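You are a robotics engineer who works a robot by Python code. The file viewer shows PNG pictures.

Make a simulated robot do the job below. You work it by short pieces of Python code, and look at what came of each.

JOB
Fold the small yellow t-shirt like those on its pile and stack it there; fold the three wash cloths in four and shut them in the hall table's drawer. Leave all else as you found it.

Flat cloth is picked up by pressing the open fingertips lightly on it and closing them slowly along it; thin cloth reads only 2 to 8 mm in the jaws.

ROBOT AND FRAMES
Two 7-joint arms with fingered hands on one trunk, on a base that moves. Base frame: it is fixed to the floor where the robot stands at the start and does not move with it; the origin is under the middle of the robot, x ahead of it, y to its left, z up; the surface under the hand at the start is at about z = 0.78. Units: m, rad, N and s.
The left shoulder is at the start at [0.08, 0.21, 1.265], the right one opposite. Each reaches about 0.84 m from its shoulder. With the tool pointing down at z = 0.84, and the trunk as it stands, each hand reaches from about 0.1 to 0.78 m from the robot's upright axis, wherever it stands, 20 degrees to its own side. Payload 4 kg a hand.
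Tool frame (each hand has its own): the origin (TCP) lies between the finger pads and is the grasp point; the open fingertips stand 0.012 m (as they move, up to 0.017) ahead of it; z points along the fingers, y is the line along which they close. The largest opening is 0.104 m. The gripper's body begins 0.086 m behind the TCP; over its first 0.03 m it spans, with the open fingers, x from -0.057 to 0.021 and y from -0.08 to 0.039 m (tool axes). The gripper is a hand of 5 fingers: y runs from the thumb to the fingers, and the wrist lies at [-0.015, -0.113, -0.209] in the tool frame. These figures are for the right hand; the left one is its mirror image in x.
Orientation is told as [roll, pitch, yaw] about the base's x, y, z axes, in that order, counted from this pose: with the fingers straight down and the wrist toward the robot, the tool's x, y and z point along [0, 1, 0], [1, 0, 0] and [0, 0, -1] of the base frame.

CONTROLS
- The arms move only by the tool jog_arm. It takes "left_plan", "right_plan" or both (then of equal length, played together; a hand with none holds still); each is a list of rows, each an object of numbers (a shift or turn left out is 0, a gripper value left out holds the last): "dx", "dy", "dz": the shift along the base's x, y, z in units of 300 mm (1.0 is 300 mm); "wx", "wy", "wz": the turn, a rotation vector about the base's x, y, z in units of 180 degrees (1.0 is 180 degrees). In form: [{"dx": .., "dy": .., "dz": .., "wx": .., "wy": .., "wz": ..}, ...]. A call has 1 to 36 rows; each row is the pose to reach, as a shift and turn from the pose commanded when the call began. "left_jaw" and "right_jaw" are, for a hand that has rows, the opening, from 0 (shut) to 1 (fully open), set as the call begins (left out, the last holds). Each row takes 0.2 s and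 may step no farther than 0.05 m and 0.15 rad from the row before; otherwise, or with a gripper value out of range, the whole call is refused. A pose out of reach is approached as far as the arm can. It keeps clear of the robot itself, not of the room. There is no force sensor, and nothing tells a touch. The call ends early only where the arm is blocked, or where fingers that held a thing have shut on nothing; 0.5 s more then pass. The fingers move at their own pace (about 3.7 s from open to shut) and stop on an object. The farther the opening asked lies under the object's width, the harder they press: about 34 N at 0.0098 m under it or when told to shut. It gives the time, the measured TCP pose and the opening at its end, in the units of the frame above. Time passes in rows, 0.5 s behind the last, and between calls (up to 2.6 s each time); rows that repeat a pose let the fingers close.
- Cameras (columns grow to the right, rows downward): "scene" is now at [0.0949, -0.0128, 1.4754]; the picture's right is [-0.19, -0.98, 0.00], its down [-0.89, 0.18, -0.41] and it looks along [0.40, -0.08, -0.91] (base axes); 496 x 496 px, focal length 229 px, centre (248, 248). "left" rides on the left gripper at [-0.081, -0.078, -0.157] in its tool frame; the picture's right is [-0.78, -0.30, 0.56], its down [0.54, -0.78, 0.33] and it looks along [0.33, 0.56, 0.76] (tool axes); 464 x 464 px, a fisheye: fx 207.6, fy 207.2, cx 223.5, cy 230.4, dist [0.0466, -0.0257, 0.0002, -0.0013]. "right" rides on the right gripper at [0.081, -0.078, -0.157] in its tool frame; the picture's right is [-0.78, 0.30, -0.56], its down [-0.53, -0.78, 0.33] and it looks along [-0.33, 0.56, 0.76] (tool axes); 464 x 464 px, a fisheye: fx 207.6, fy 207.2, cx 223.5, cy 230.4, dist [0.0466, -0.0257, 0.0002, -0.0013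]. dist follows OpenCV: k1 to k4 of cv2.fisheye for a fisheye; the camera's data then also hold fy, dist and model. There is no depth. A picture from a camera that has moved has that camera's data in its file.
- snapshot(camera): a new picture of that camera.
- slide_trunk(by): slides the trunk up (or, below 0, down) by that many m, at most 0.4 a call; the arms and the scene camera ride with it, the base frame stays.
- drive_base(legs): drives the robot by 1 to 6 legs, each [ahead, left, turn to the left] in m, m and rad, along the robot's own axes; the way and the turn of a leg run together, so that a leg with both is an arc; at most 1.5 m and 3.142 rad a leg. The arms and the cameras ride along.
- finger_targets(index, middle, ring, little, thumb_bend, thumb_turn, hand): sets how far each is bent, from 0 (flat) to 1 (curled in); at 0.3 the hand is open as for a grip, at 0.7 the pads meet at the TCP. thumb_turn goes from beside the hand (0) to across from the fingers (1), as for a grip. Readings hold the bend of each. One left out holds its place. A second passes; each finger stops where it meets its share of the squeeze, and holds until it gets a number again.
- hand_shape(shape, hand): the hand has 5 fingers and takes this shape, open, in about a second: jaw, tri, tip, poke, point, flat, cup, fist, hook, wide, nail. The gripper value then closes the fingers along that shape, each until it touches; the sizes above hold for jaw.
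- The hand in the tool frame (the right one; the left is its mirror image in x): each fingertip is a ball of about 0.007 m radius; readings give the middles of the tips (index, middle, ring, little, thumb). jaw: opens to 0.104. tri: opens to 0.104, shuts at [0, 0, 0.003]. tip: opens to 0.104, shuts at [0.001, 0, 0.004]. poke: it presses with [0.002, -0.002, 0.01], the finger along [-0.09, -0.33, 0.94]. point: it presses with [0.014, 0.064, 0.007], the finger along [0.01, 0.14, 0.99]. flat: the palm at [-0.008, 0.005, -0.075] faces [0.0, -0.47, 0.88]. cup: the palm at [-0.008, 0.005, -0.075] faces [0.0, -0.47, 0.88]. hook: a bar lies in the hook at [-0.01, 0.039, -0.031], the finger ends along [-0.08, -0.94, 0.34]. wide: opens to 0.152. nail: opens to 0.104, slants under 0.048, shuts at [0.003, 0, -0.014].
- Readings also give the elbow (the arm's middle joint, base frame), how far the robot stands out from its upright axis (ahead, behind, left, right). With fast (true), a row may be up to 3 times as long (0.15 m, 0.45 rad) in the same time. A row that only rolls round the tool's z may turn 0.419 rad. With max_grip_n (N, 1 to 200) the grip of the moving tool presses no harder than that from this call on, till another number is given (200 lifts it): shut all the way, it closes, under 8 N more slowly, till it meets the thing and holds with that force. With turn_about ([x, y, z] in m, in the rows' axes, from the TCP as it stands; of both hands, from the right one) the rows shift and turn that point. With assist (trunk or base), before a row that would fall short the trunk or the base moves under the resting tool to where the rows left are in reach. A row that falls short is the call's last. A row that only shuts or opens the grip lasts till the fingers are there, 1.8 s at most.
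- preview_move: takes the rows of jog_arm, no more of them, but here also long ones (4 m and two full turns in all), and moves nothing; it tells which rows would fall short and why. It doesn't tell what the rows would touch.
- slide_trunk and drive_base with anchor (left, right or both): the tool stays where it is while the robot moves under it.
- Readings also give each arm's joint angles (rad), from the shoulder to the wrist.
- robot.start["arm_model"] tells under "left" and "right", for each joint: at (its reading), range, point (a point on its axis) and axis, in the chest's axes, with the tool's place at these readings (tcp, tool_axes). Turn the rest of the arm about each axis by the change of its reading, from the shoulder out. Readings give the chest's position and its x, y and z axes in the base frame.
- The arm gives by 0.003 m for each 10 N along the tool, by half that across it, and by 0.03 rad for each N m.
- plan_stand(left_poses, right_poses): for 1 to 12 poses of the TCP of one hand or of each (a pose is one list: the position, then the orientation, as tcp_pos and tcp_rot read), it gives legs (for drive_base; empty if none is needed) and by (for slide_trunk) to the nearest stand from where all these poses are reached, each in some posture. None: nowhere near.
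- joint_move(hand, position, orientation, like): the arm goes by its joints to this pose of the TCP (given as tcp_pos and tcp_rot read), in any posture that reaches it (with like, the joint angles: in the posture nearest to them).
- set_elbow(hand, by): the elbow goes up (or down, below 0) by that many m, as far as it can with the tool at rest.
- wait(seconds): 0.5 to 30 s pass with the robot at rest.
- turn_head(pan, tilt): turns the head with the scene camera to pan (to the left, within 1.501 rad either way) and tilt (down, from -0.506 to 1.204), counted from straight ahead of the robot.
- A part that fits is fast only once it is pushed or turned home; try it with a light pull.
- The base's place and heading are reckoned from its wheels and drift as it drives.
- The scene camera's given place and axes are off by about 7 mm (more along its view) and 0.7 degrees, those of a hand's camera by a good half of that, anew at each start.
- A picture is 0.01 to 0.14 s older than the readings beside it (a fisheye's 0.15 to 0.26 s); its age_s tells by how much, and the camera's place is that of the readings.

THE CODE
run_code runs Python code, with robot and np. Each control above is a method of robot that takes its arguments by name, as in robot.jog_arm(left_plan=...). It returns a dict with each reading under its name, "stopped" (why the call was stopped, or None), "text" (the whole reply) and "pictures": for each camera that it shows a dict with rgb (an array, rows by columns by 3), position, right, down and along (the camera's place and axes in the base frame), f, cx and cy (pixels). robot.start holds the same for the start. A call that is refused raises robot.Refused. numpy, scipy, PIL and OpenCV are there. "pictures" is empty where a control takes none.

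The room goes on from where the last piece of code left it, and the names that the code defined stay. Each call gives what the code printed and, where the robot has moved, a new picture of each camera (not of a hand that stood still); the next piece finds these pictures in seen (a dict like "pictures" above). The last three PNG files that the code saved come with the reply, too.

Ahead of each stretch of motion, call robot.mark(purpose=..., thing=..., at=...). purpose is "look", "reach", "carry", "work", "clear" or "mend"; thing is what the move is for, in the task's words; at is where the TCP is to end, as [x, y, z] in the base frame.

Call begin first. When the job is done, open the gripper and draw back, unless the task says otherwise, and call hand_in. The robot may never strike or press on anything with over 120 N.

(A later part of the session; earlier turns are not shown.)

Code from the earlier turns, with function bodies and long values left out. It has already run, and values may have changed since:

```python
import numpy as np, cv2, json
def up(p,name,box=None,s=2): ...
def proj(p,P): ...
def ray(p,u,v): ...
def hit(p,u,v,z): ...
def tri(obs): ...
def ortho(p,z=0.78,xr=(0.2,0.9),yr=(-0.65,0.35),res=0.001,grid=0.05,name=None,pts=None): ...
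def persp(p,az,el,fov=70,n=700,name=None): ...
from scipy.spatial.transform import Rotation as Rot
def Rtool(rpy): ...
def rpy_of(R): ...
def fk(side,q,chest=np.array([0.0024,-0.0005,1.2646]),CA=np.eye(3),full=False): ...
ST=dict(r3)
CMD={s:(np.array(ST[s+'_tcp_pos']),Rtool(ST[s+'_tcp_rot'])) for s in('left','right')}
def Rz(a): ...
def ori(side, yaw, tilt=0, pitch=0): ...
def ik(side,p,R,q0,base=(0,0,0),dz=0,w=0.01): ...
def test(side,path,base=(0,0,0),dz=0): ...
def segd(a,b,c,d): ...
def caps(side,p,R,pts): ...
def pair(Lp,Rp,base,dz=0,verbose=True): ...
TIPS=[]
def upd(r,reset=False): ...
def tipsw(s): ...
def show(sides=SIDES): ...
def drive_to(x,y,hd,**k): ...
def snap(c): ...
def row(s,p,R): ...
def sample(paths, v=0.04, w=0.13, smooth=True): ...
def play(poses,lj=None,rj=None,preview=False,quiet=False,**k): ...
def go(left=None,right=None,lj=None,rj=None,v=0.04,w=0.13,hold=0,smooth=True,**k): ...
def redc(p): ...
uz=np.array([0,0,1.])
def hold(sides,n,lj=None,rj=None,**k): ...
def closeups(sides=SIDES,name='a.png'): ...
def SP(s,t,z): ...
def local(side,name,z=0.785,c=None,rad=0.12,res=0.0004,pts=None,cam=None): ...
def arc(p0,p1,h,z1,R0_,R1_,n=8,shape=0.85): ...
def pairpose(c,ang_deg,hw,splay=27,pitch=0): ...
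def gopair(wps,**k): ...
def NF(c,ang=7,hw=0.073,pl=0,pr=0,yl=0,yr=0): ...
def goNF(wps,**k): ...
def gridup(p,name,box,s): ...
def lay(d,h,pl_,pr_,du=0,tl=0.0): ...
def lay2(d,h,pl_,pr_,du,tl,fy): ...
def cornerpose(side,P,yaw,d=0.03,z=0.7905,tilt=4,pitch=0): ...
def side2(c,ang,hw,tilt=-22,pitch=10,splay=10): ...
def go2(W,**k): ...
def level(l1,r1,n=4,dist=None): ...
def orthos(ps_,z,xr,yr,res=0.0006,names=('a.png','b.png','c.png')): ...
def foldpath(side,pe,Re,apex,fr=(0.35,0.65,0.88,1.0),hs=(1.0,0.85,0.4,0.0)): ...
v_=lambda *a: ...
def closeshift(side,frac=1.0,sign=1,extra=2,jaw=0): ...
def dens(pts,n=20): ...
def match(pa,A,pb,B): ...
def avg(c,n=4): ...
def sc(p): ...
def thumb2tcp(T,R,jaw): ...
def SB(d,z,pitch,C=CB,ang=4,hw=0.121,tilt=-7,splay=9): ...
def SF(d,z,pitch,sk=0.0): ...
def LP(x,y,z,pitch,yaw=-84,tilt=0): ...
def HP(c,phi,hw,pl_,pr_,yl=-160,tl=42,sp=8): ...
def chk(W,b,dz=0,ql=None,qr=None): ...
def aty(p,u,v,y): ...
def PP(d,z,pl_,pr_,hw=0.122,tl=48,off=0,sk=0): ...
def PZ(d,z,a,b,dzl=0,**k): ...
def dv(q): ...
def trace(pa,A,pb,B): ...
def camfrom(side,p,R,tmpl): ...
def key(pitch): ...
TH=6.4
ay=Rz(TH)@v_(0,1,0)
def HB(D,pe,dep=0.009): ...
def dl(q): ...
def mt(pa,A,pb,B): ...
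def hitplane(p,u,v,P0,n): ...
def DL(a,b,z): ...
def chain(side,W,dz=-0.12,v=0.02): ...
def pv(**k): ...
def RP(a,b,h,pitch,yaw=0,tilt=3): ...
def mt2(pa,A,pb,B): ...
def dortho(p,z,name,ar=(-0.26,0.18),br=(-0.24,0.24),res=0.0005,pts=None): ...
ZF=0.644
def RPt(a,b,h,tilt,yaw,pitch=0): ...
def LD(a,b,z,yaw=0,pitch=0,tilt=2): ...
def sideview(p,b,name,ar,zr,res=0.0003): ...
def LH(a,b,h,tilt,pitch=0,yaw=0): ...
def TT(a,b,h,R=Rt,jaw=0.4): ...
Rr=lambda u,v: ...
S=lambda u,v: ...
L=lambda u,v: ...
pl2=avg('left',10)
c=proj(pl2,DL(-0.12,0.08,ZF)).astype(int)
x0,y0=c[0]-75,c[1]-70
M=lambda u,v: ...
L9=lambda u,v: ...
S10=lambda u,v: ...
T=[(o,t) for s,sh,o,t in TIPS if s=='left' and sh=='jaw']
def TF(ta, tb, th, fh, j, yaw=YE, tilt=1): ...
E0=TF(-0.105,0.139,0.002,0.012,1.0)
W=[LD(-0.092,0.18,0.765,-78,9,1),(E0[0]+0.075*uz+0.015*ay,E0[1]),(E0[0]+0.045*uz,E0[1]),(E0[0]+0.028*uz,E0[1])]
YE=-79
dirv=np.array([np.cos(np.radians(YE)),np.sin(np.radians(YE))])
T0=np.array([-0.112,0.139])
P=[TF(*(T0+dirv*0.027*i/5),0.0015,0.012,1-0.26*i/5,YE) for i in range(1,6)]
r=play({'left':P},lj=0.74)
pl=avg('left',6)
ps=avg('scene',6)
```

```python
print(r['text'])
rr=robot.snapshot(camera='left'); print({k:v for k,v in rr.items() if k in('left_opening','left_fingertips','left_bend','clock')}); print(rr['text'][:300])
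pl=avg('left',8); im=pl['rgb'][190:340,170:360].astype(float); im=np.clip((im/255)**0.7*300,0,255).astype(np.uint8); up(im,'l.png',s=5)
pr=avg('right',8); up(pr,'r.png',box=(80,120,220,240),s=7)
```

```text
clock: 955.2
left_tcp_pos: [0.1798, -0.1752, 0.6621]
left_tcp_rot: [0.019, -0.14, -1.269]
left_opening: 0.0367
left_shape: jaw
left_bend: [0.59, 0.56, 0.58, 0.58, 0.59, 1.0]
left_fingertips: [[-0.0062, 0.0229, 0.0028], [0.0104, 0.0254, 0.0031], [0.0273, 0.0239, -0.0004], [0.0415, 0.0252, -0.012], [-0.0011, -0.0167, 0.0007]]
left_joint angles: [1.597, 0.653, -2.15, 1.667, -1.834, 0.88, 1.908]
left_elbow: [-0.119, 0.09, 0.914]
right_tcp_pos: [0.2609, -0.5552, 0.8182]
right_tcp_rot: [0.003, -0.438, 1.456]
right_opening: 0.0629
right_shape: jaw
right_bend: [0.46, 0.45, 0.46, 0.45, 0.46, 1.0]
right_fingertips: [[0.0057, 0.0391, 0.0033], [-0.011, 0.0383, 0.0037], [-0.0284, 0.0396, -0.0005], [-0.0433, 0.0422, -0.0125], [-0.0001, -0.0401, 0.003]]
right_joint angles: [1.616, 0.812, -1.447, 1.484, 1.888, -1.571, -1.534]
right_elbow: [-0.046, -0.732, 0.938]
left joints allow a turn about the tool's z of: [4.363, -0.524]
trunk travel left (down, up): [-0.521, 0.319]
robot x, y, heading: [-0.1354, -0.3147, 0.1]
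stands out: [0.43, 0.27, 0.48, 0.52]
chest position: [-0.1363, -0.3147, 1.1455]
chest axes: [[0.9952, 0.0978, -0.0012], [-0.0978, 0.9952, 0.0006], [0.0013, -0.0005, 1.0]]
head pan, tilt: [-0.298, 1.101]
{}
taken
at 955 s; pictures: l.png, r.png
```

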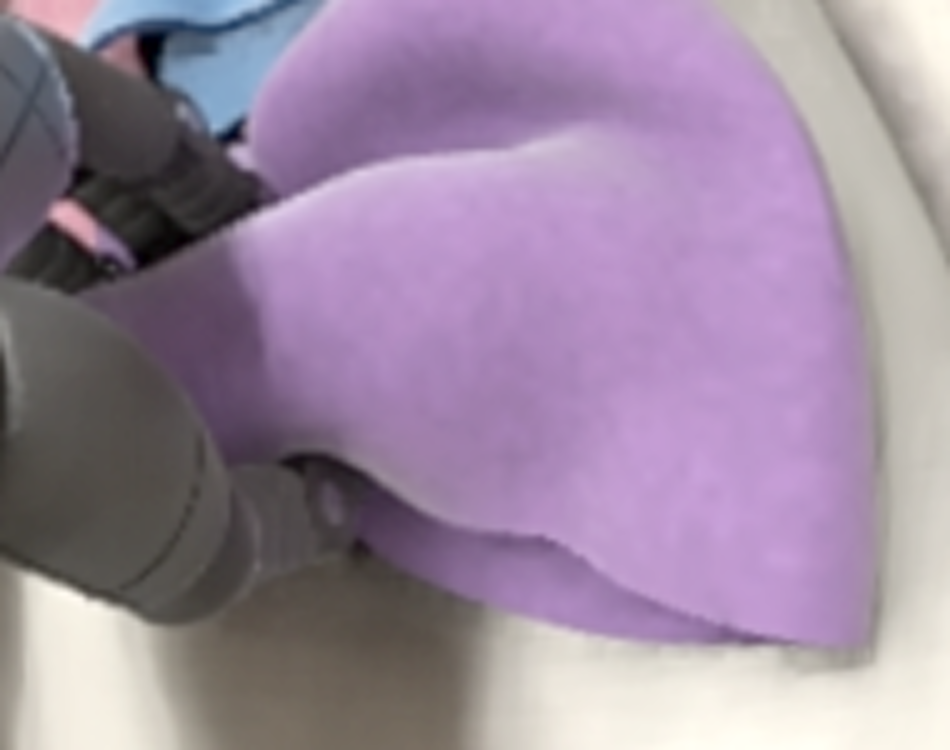

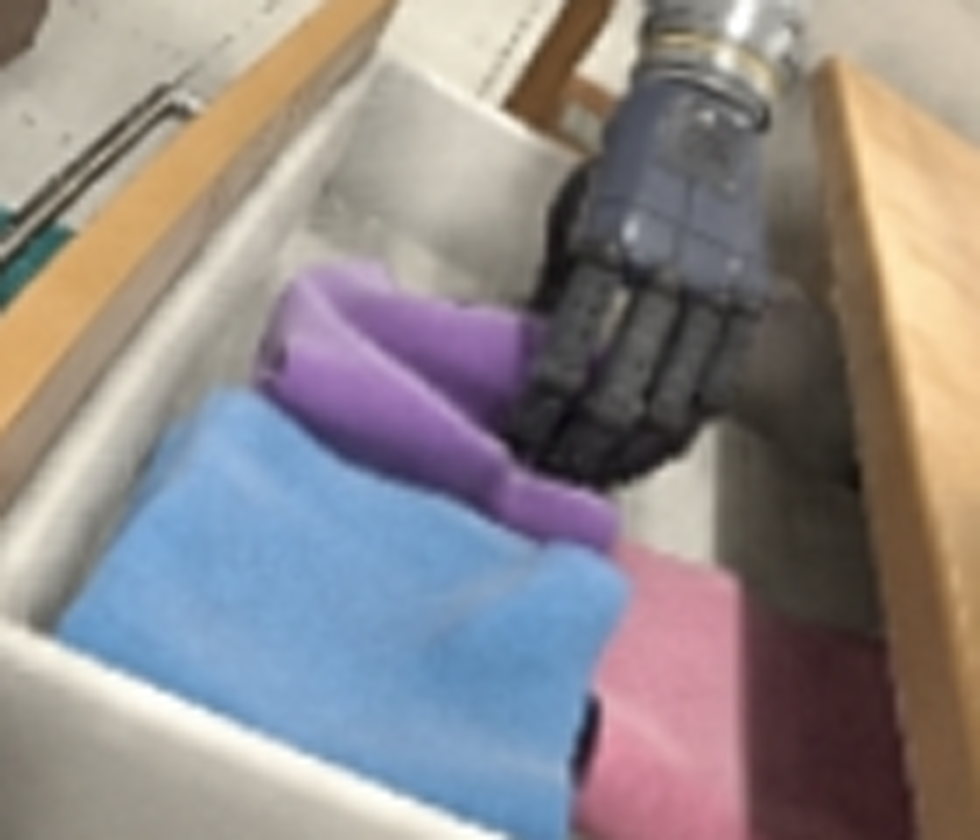

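```python
Pe=TF(-0.108,0.1095,0.0065,0.0115,0.52,YE)
robot.mark(purpose='mend',thing='purple wash cloth',at=list(Pe[0]))
p0,Ra=CMD['left']
from scipy.spatial.transform import Slerp
sl=Slerp([0,1],Rot.from_matrix([Ra,Pe[1]]))
P=[(p0+(Pe[0]-p0)*i/5,sl(i/5).as_matrix()) for i in range(1,6)]
r=play({'left':P},lj=0.52)
print([np.round(dl(t)-[0,0,ZF+0.007],4) for t in tipsw('left')])
pl=avg('left',8); im=pl['rgb'][160:360,150:380].astype(float); im=np.clip((im/255)**0.7*300,0,255).astype(np.uint8); up(im,'l.png',s=4)
ps=avg('scene',6); up(ps,'s.png',box=(150,255,235,345),s=10)
```

```text
t 957.0 stopped None base [-0.1354, -0.3147, 0.1] chest z 1.1455
  left [ 0.1762 -0.1671  0.6637] dev mm [ 0.5 -0.8  0.7] rot dev [-0.003 -0.002  0.   ] open 0.0562 tip bottom z [0.6563 0.6566 0.6609 0.6731 0.65  ] elb [-0.12  0.1   0.92]
[array([-0.1  ,  0.037,  0.012]), array([-0.084,  0.04 ,  0.013]), array([-0.067,  0.045,  0.017]), array([-0.053,  0.049,  0.029]), array([-0.108,  0.109,  0.006])]
at 957 s; pictures: scene, left, l.png, s.png
```

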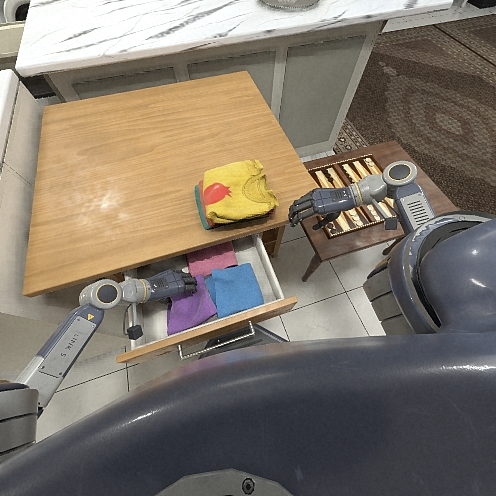

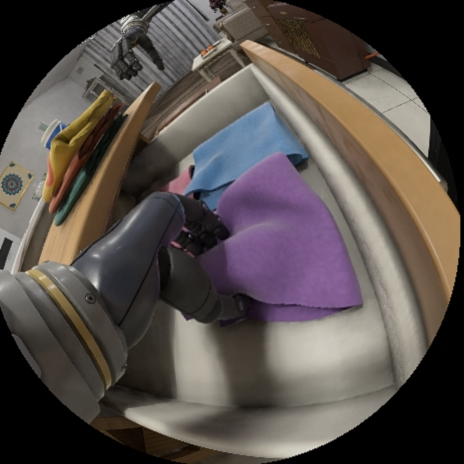

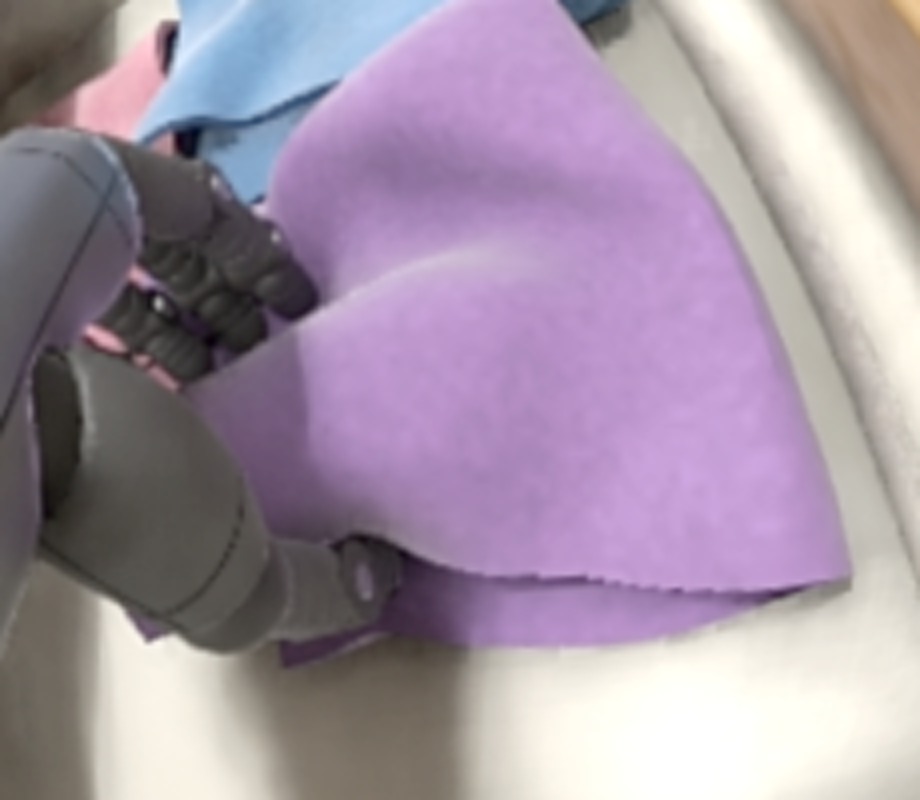

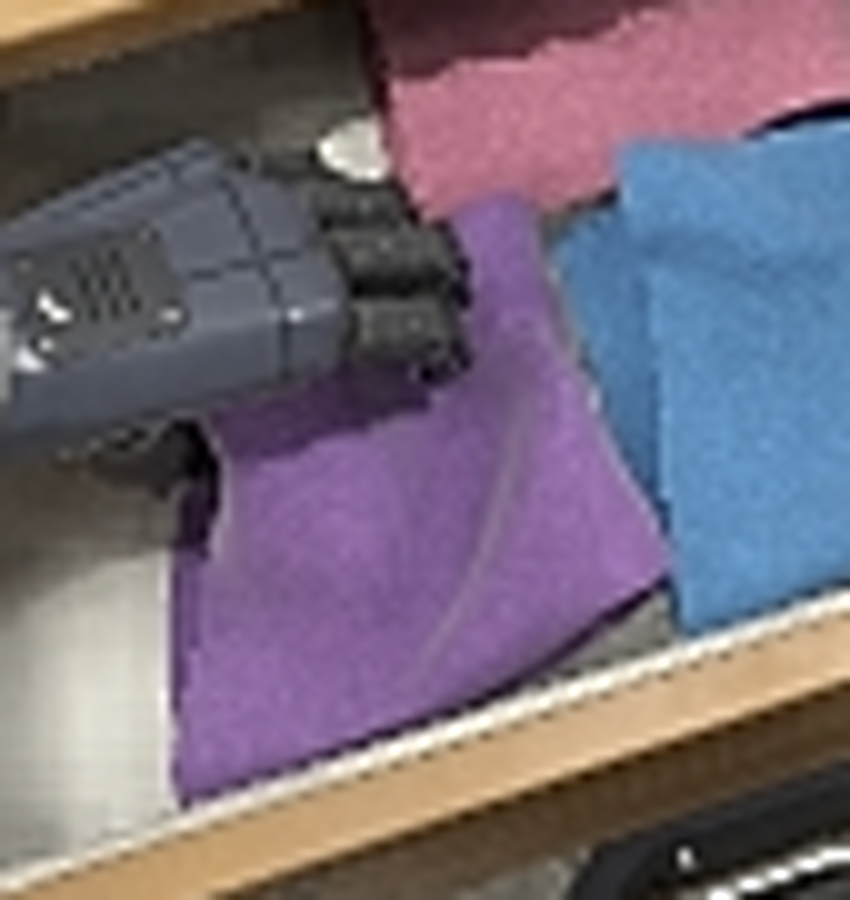

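```python
P=[TF(-0.108,0.1085-0.001*i,0.0048,fh,0.52,YE) for i,fh in enumerate([0.016,0.022,0.028,0.032])]
print([round(np.degrees(np.arcsin(p[1][2,1])),1) for p in P])
robot.mark(purpose='mend',thing='purple wash cloth',at=list(P[-1][0]))
r=play({'left':P})
print([np.round(dl(t)-[0,0,ZF+0.007],4) for t in tipsw('left')])
pl=avg('left',8); im=pl['rgb'][140:360,150:380].astype(float); im=np.clip((im/255)**0.7*300,0,255).astype(np.uint8); up(im,'l.png',s=4)
ps=avg('scene',6); up(ps,'s.png',box=(150,255,235,345),s=10)
pr=avg('right',8); up(pr,'r.png',box=(80,120,220,240),s=7)
```

```text
[np.float64(11.0), np.float64(16.1), np.float64(21.4), np.float64(25.0)]
t 958.3 stopped None base [-0.1355, -0.3147, 0.1] chest z 1.1456
  left [ 0.175  -0.1664  0.6728] dev mm [0.1 0.4 0.4] rot dev [-0.005 -0.003  0.002] open 0.0463 tip bottom z [0.6756 0.6763 0.6766 0.6897 0.6519] elb [-0.14  0.1   0.93]
[array([-0.102,  0.045,  0.032]), array([-0.086,  0.048,  0.032]), array([-0.07 ,  0.057,  0.033]), array([-0.057,  0.063,  0.046]), array([-0.106,  0.099,  0.008])]
at 958 s; pictures: scene, left, l.png, s.png, r.png
```

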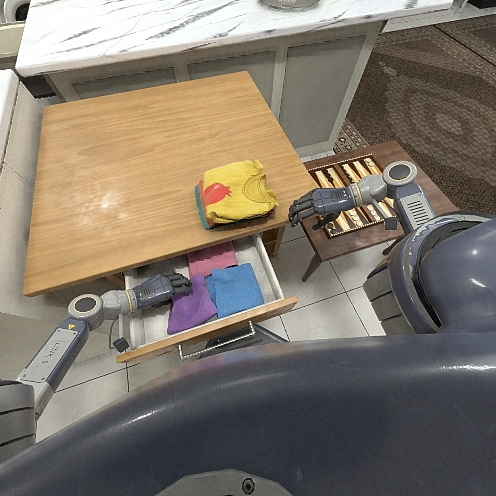

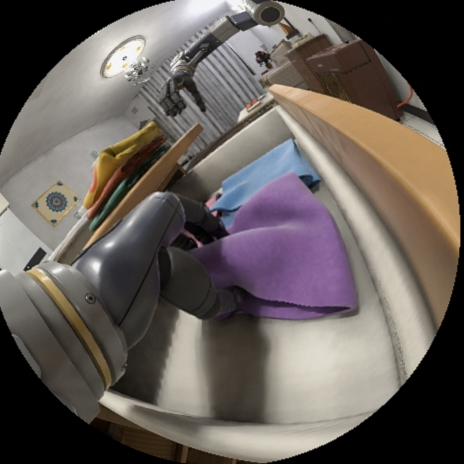

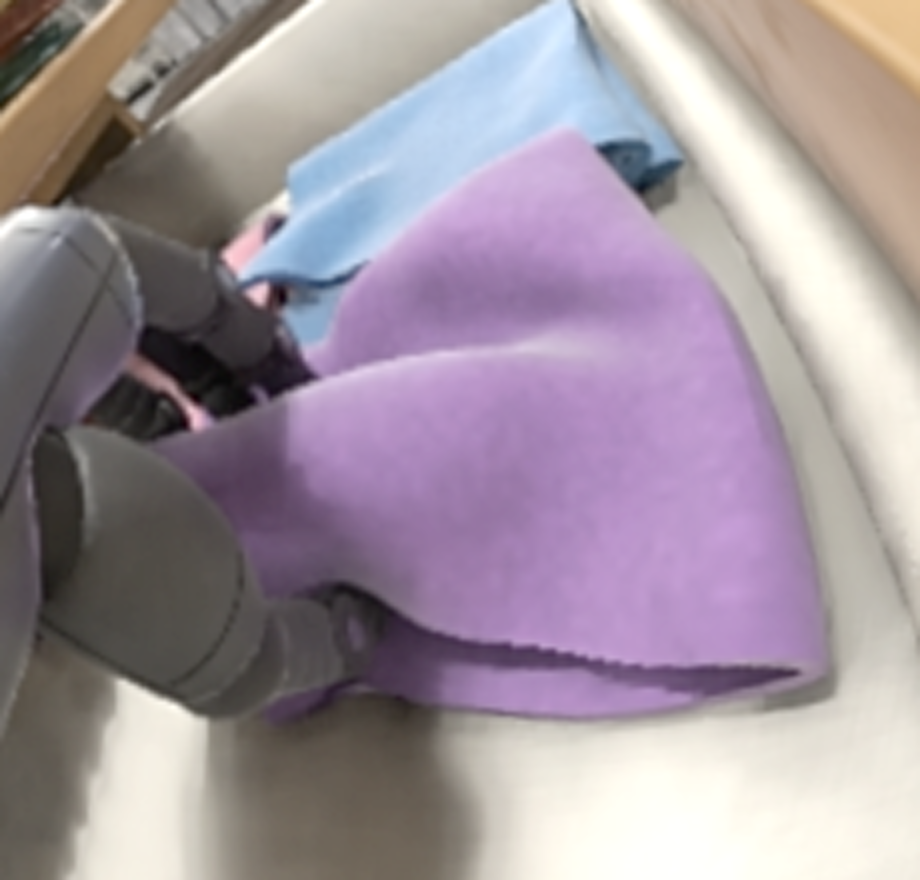

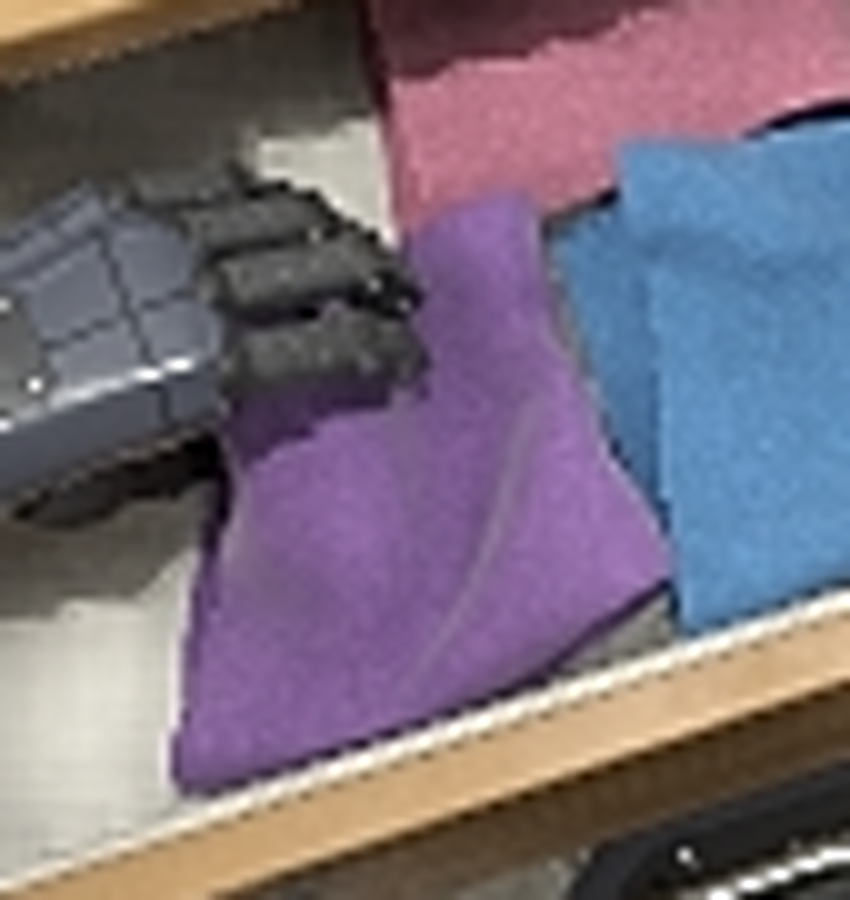

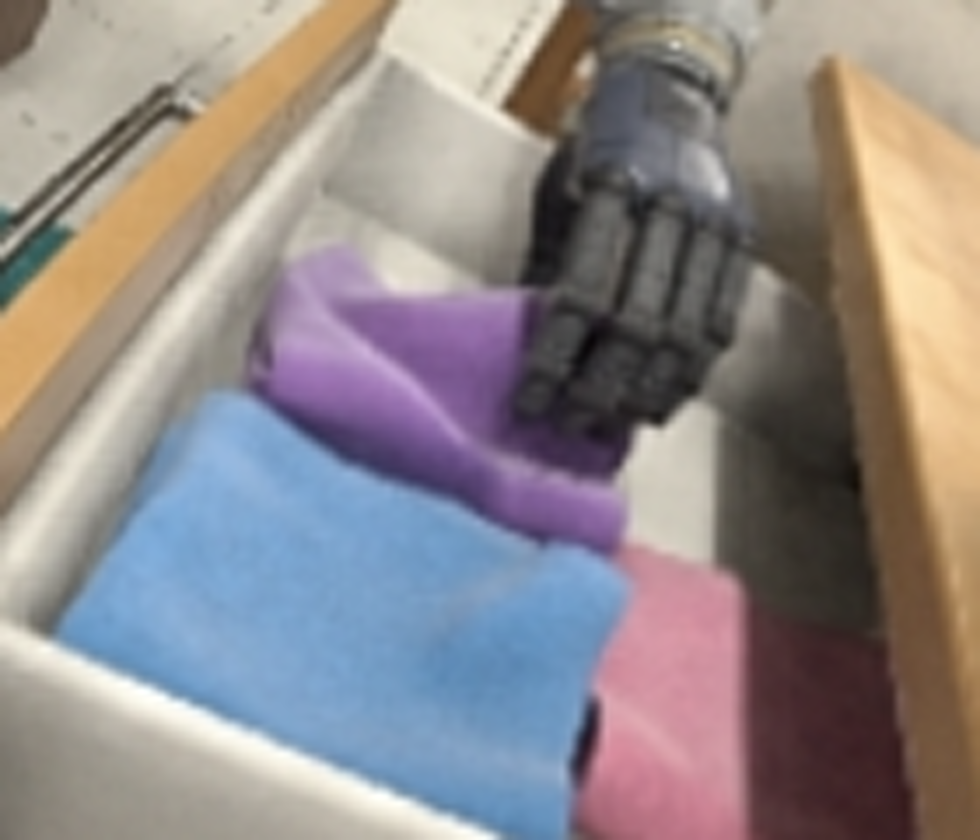

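```python
p0,Ra=CMD['left']
W=[(p0+uz*0.006+ay*0.004,Ra),(p0+uz*0.016+ay*0.013,Ra),(p0+uz*0.034+ay*0.02,Ra)]
robot.mark(purpose='mend',thing='purple wash cloth',at=list(DL(-0.10,0.115,ZF+0.075)))
r=play({'left':W},lj=0.55,quiet=True)
r=play({'left':[LH(-0.10,0.102,0.072,1,19,-80),LH(-0.10,0.108,0.076,1,13,-81),LH(-0.10,0.113,0.078,1,7,-82),LH(-0.10,0.115,0.078,1,2,-83)]},lj=0.15)
pl=avg('left',8); im=pl['rgb'][140:360,150:380].astype(float); im=np.clip((im/255)**0.7*300,0,255).astype(np.uint8); up(im,'l.png',s=4)
ps=avg('scene',6); up(ps,'s.png',box=(150,255,235,345),s=10)
pr=avg('right',8); up(pr,'r.png',box=(80,120,220,240),s=7)
```

```text
t 960.6 stopped None base [-0.1354, -0.3147, 0.1] chest z 1.145
  left [ 0.1724 -0.1273  0.7223] dev mm [-0.4 -0.4  0.3] rot dev [-0.001  0.005  0.   ] open 0.018 tip bottom z [0.7128 0.7133 0.7145 0.7281 0.7124] elb [-0.06  0.18  1.03]
at 961 s; pictures: scene, left, l.png, s.png, r.png
```

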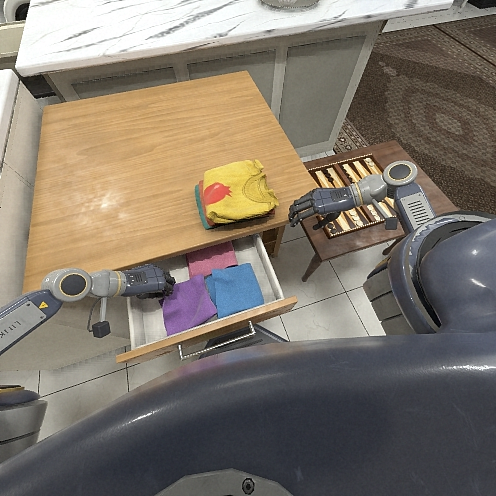

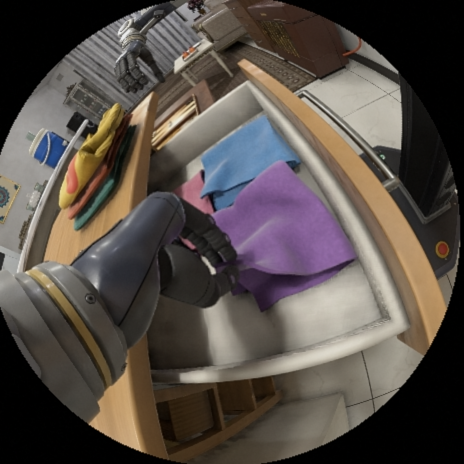

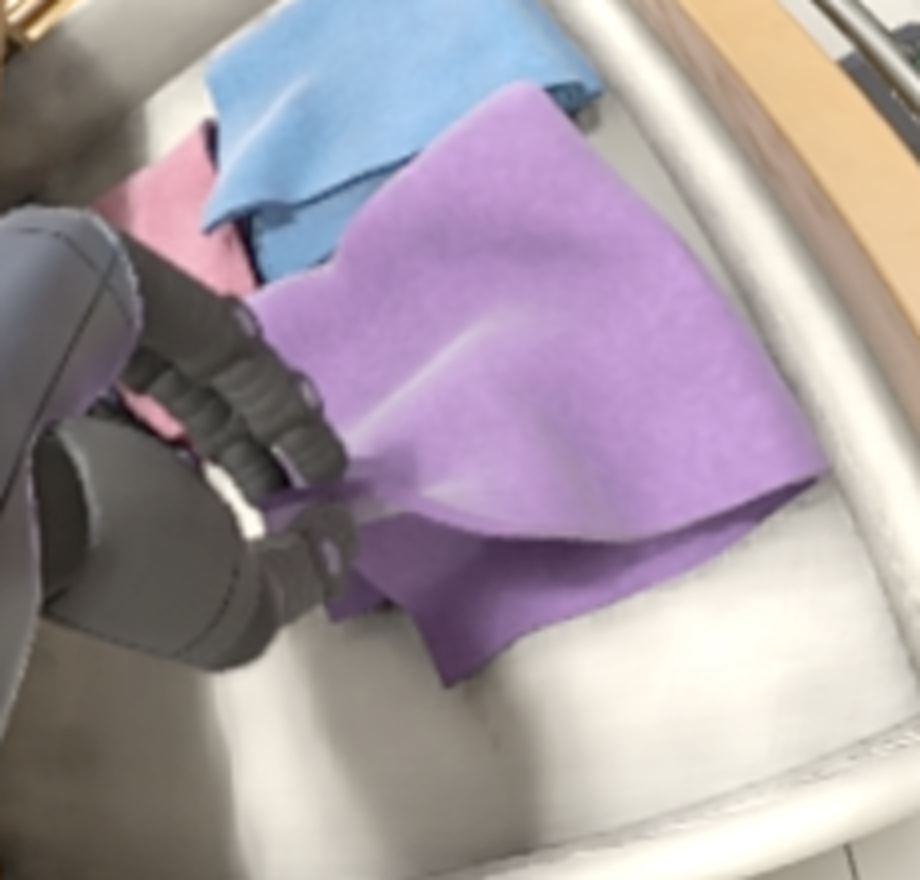

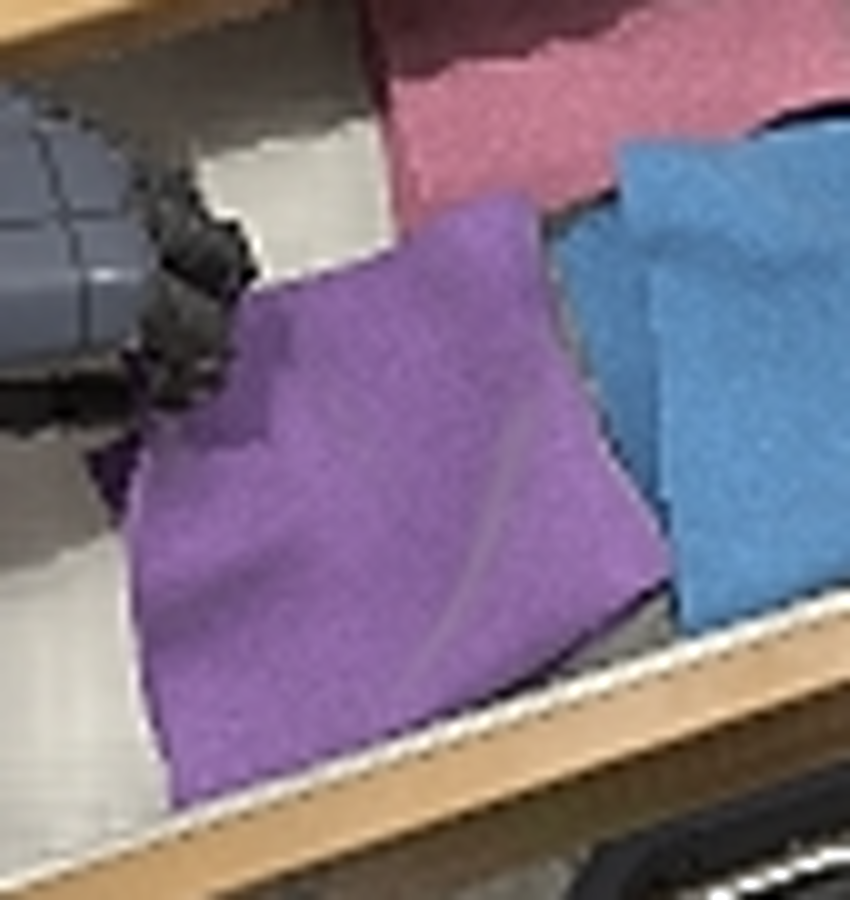

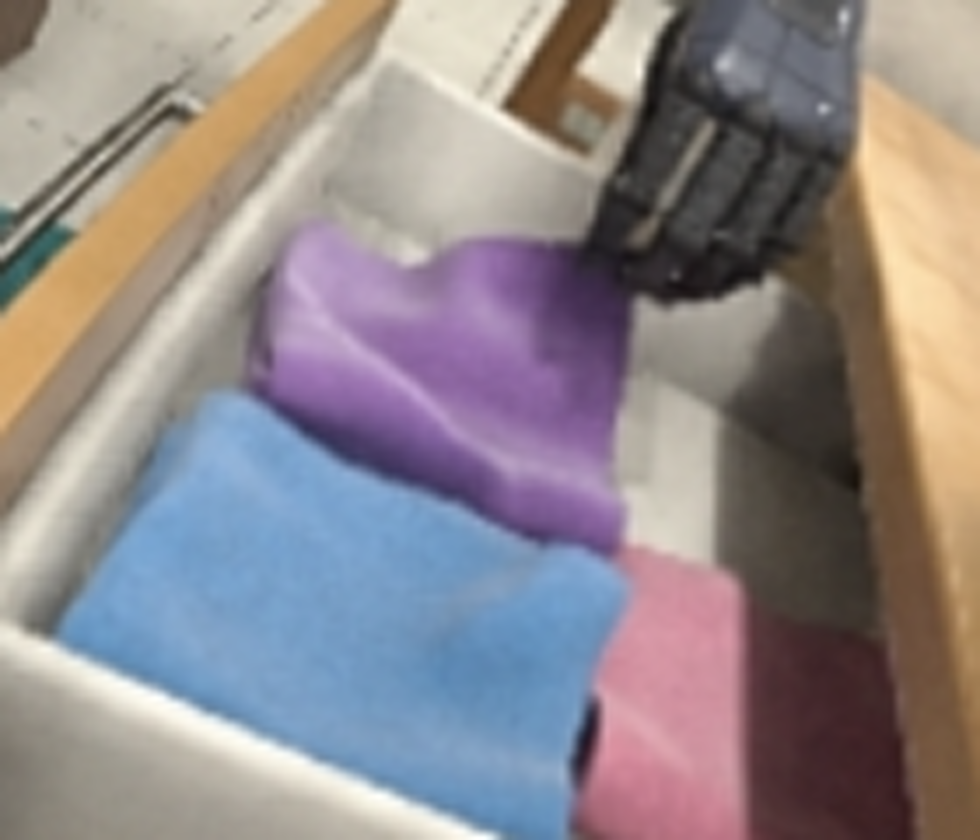

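```python
Lq=lambda u,v:(150+u/4-0.375,140+v/4-0.375)
for nm,(u,v) in {'L2 corner':(450,686),'under corner':(333,620),'under edge':(385,602),'near end':(830,468),'L2 edge':(600,605)}.items():
    print(nm,np.round(dl(hit(pl,*Lq(u,v),ZF+0.004)),3))
print(np.round(ST['left_fingertips'],3),ST['left_opening'])
im=pl['rgb'][230:325,185:300].astype(float); im=np.clip((im/255)**0.6*300,0,255).astype(np.uint8); up(im,'l.png',s=9)
dortho(pl,ZF+0.005,'o.png',ar=(-0.24,0.0),br=(-0.06,0.22),res=0.0004,pts=tipsw('left'))
```

```text
L2 corner [-0.091  0.151  0.648]
under corner [-0.057  0.118  0.648]
under edge [-0.077  0.119  0.648]
near end [-0.213  0.134  0.648]
L2 edge [-0.141  0.143  0.648]
[[-0.006  0.014  0.003]
 [ 0.011  0.014  0.003]
 [ 0.028  0.01   0.002]
 [ 0.043  0.013 -0.012]
 [-0.001 -0.012  0.002]] 0.018
at 961 s; pictures: l.png, o.png
```

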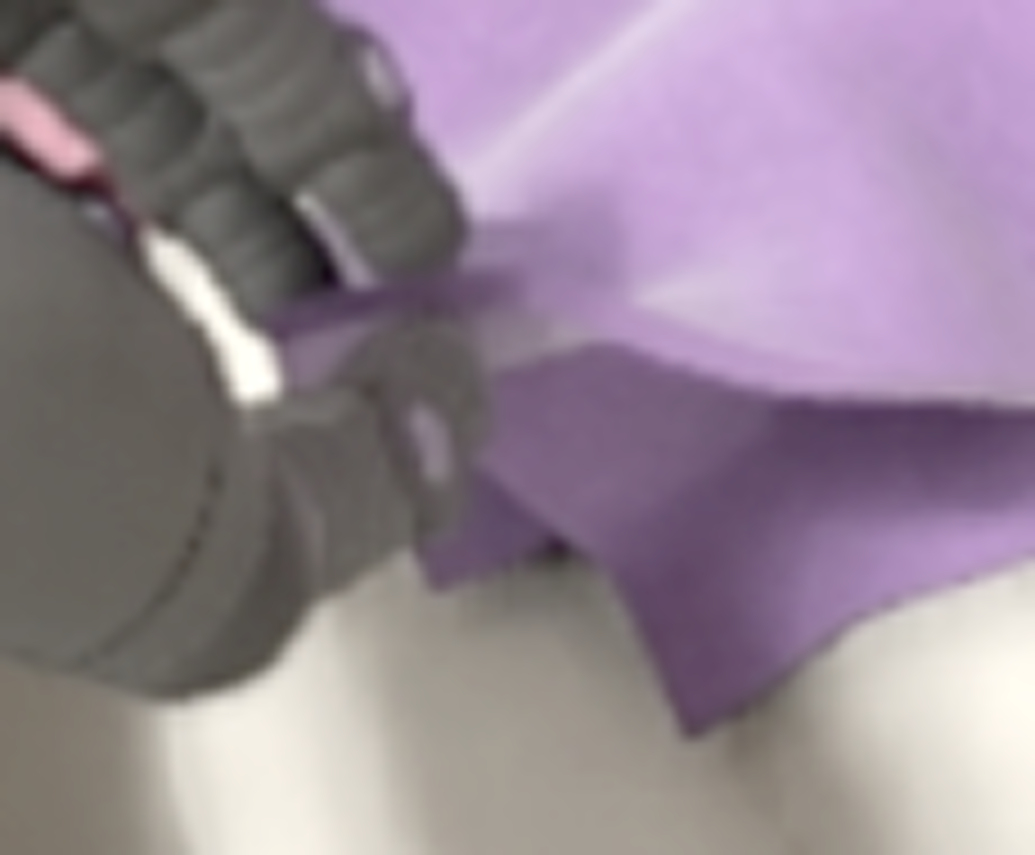

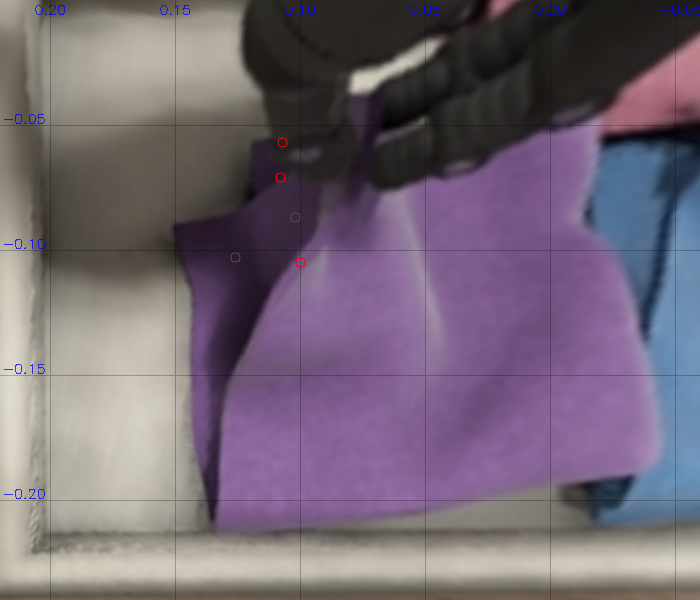

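```python
robot.mark(purpose='mend',thing='purple wash cloth',at=list(DL(-0.098,0.135,ZF+0.07)))
r=play({'left':[LH(-0.098,0.118,0.072,1,1,-83),LH(-0.097,0.124,0.067,1,0,-83),LH(-0.097,0.130,0.065,1,-1,-83),LH(-0.098,0.136,0.068,1,-2,-83)]},lj=0.32)
print([np.round(dl(t)-[0,0,ZF+0.007],4) for t in tipsw('left')])
pl=avg('left',8); im=pl['rgb'][140:360,150:380].astype(float); im=np.clip((im/255)**0.7*300,0,255).astype(np.uint8); up(im,'l.png',s=4)
ps=avg('scene',6); up(ps,'s.png',box=(150,255,235,345),s=10)
pr=avg('right',8); up(pr,'r.png',box=(80,120,220,240),s=7)
```

```text
t 962.1 stopped None base [-0.1354, -0.3147, 0.1] chest z 1.145
  left [ 0.1721 -0.1053  0.7119] dev mm [-0.4  0.5 -0.1] rot dev [ 0.    -0.001 -0.001] open 0.0324 tip bottom z [0.7003 0.7001 0.7048 0.7167 0.7025] elb [-0.05  0.18  1.04]
[array([-0.102,  0.113,  0.056]), array([-0.084,  0.114,  0.056]), array([-0.067,  0.116,  0.061]), array([-0.053,  0.115,  0.073]), array([-0.101,  0.162,  0.058])]
at 962 s; pictures: scene, left, l.png, s.png, r.png
```

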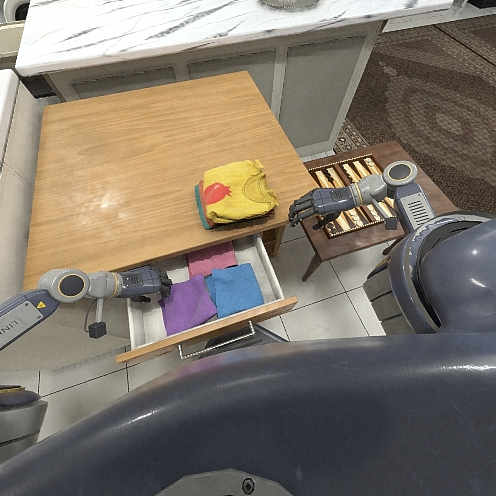

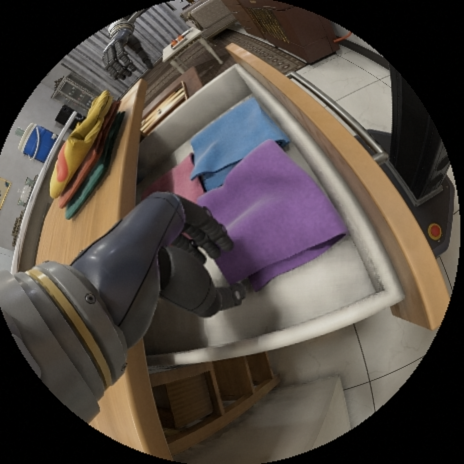

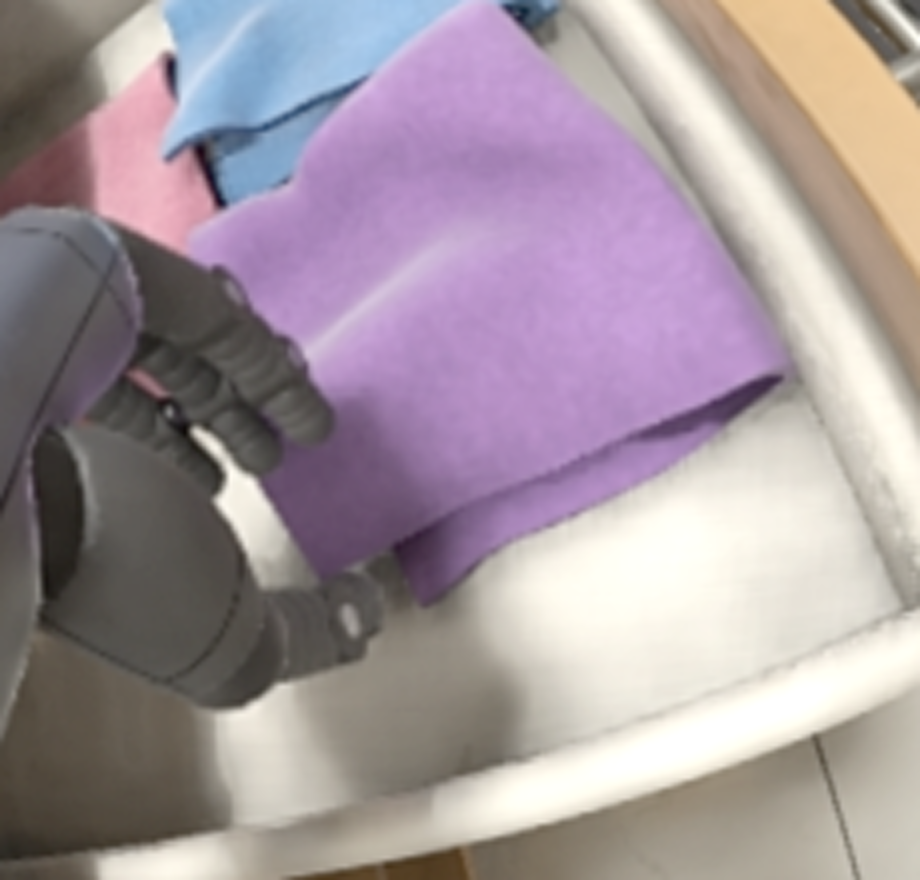

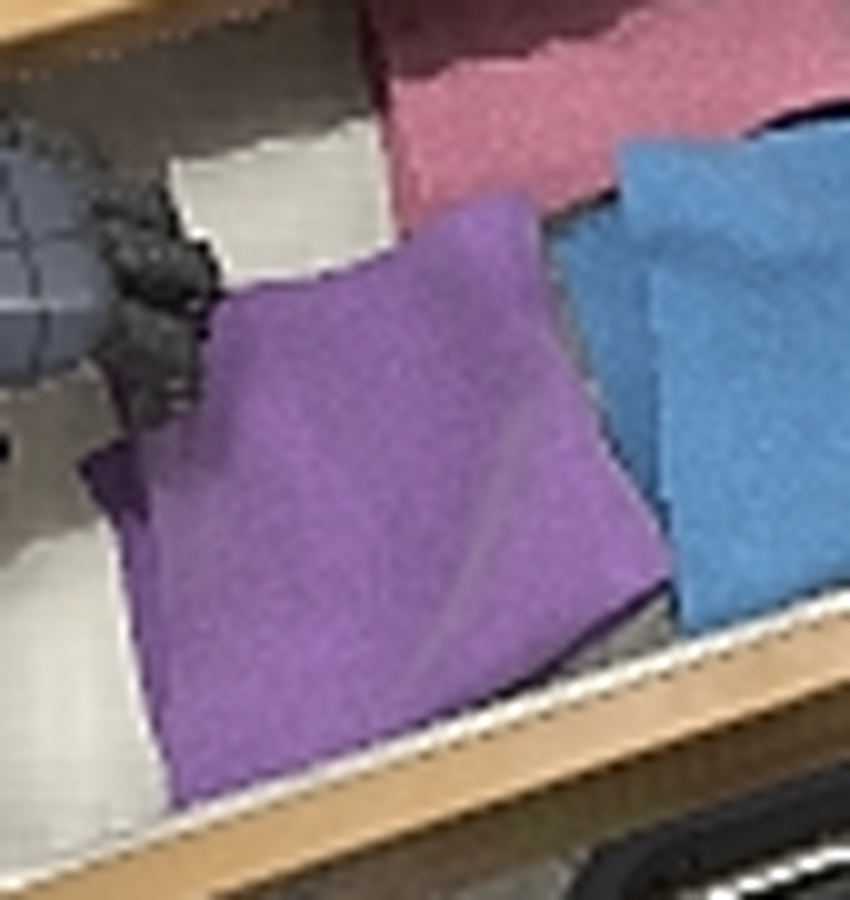

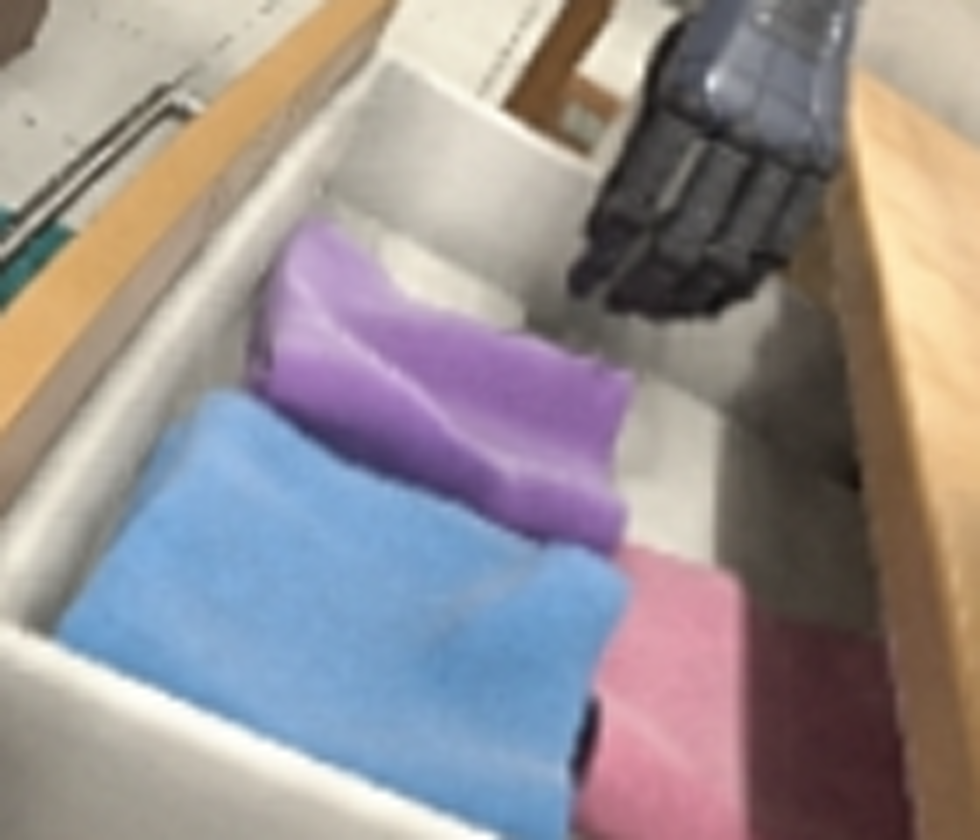

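```python
robot.mark(purpose='work',thing='purple wash cloth',at=list(DL(-0.165,0.07,ZF+0.023)))
yy=-88
P=sample({'left':[LH(-0.135,0.085,0.078,1,-2,-85),LH(-0.163,0.05,0.068,1,-1,yy),LH(-0.166,0.046,0.045,1,0,yy)]},0.025,0.1,True)['left']
P+=[LH(-0.166,0.046,h,1,0,yy) for h in (0.032,0.025,0.0225)]+[LH(-0.166,0.046+d,0.0225,1,0,yy) for d in (0.007,0.016,0.024)]
r=play({'left':P},lj=0.36)
print([np.round(dl(t)-[0,0,ZF+0.007],4) for t in tipsw('left')])
robot.mark(purpose='clear',thing='purple wash cloth',at=list(DL(-0.175,0.09,ZF+0.14)))
r=play({'left':[LH(-0.166,0.07,h,1,0,yy) for h in (0.032,0.055)]+[LH(-0.167,0.075,0.085,1,-1,yy),LH(-0.17,0.082,0.115,1,-2,yy),LH(-0.175,0.09,0.14,1,-3,yy)]})
pl=avg('left',8); ps=avg('scene',8); pr=avg('right',8)
up(pl,'l.png',box=(150,140,380,360),s=4); up(ps,'s.png',box=(150,235,270,345),s=8); up(pr,'r.png',box=(80,120,220,240),s=7)
```

```text
t 965.2 stopped None base [-0.1354, -0.3147, 0.1] chest z 1.145
  left [ 0.1123 -0.1807  0.6677] dev mm [ 0.1 -1.8  1.2] rot dev [-0.002  0.003 -0.002] open 0.0384 tip bottom z [0.6569 0.6585 0.6601 0.6734 0.6576] elb [-0.03  0.17  1.01]
[array([-0.171,  0.042,  0.013]), array([-0.155,  0.043,  0.015]), array([-0.138,  0.043,  0.016]), array([-0.123,  0.041,  0.029]), array([-0.166,  0.094,  0.014])]
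t 966.9 stopped None base [-0.1354, -0.3147, 0.1] chest z 1.145
  left [ 0.1008 -0.1602  0.7842] dev mm [-0.3 -0.1  0.2] rot dev [-0.006  0.001 -0.001] open 0.0379 tip bottom z [0.7714 0.7722 0.7754 0.7885 0.7757] elb [-0.05  0.2   1.08]
at 967 s; pictures: scene, left, l.png, s.png, r.png
```

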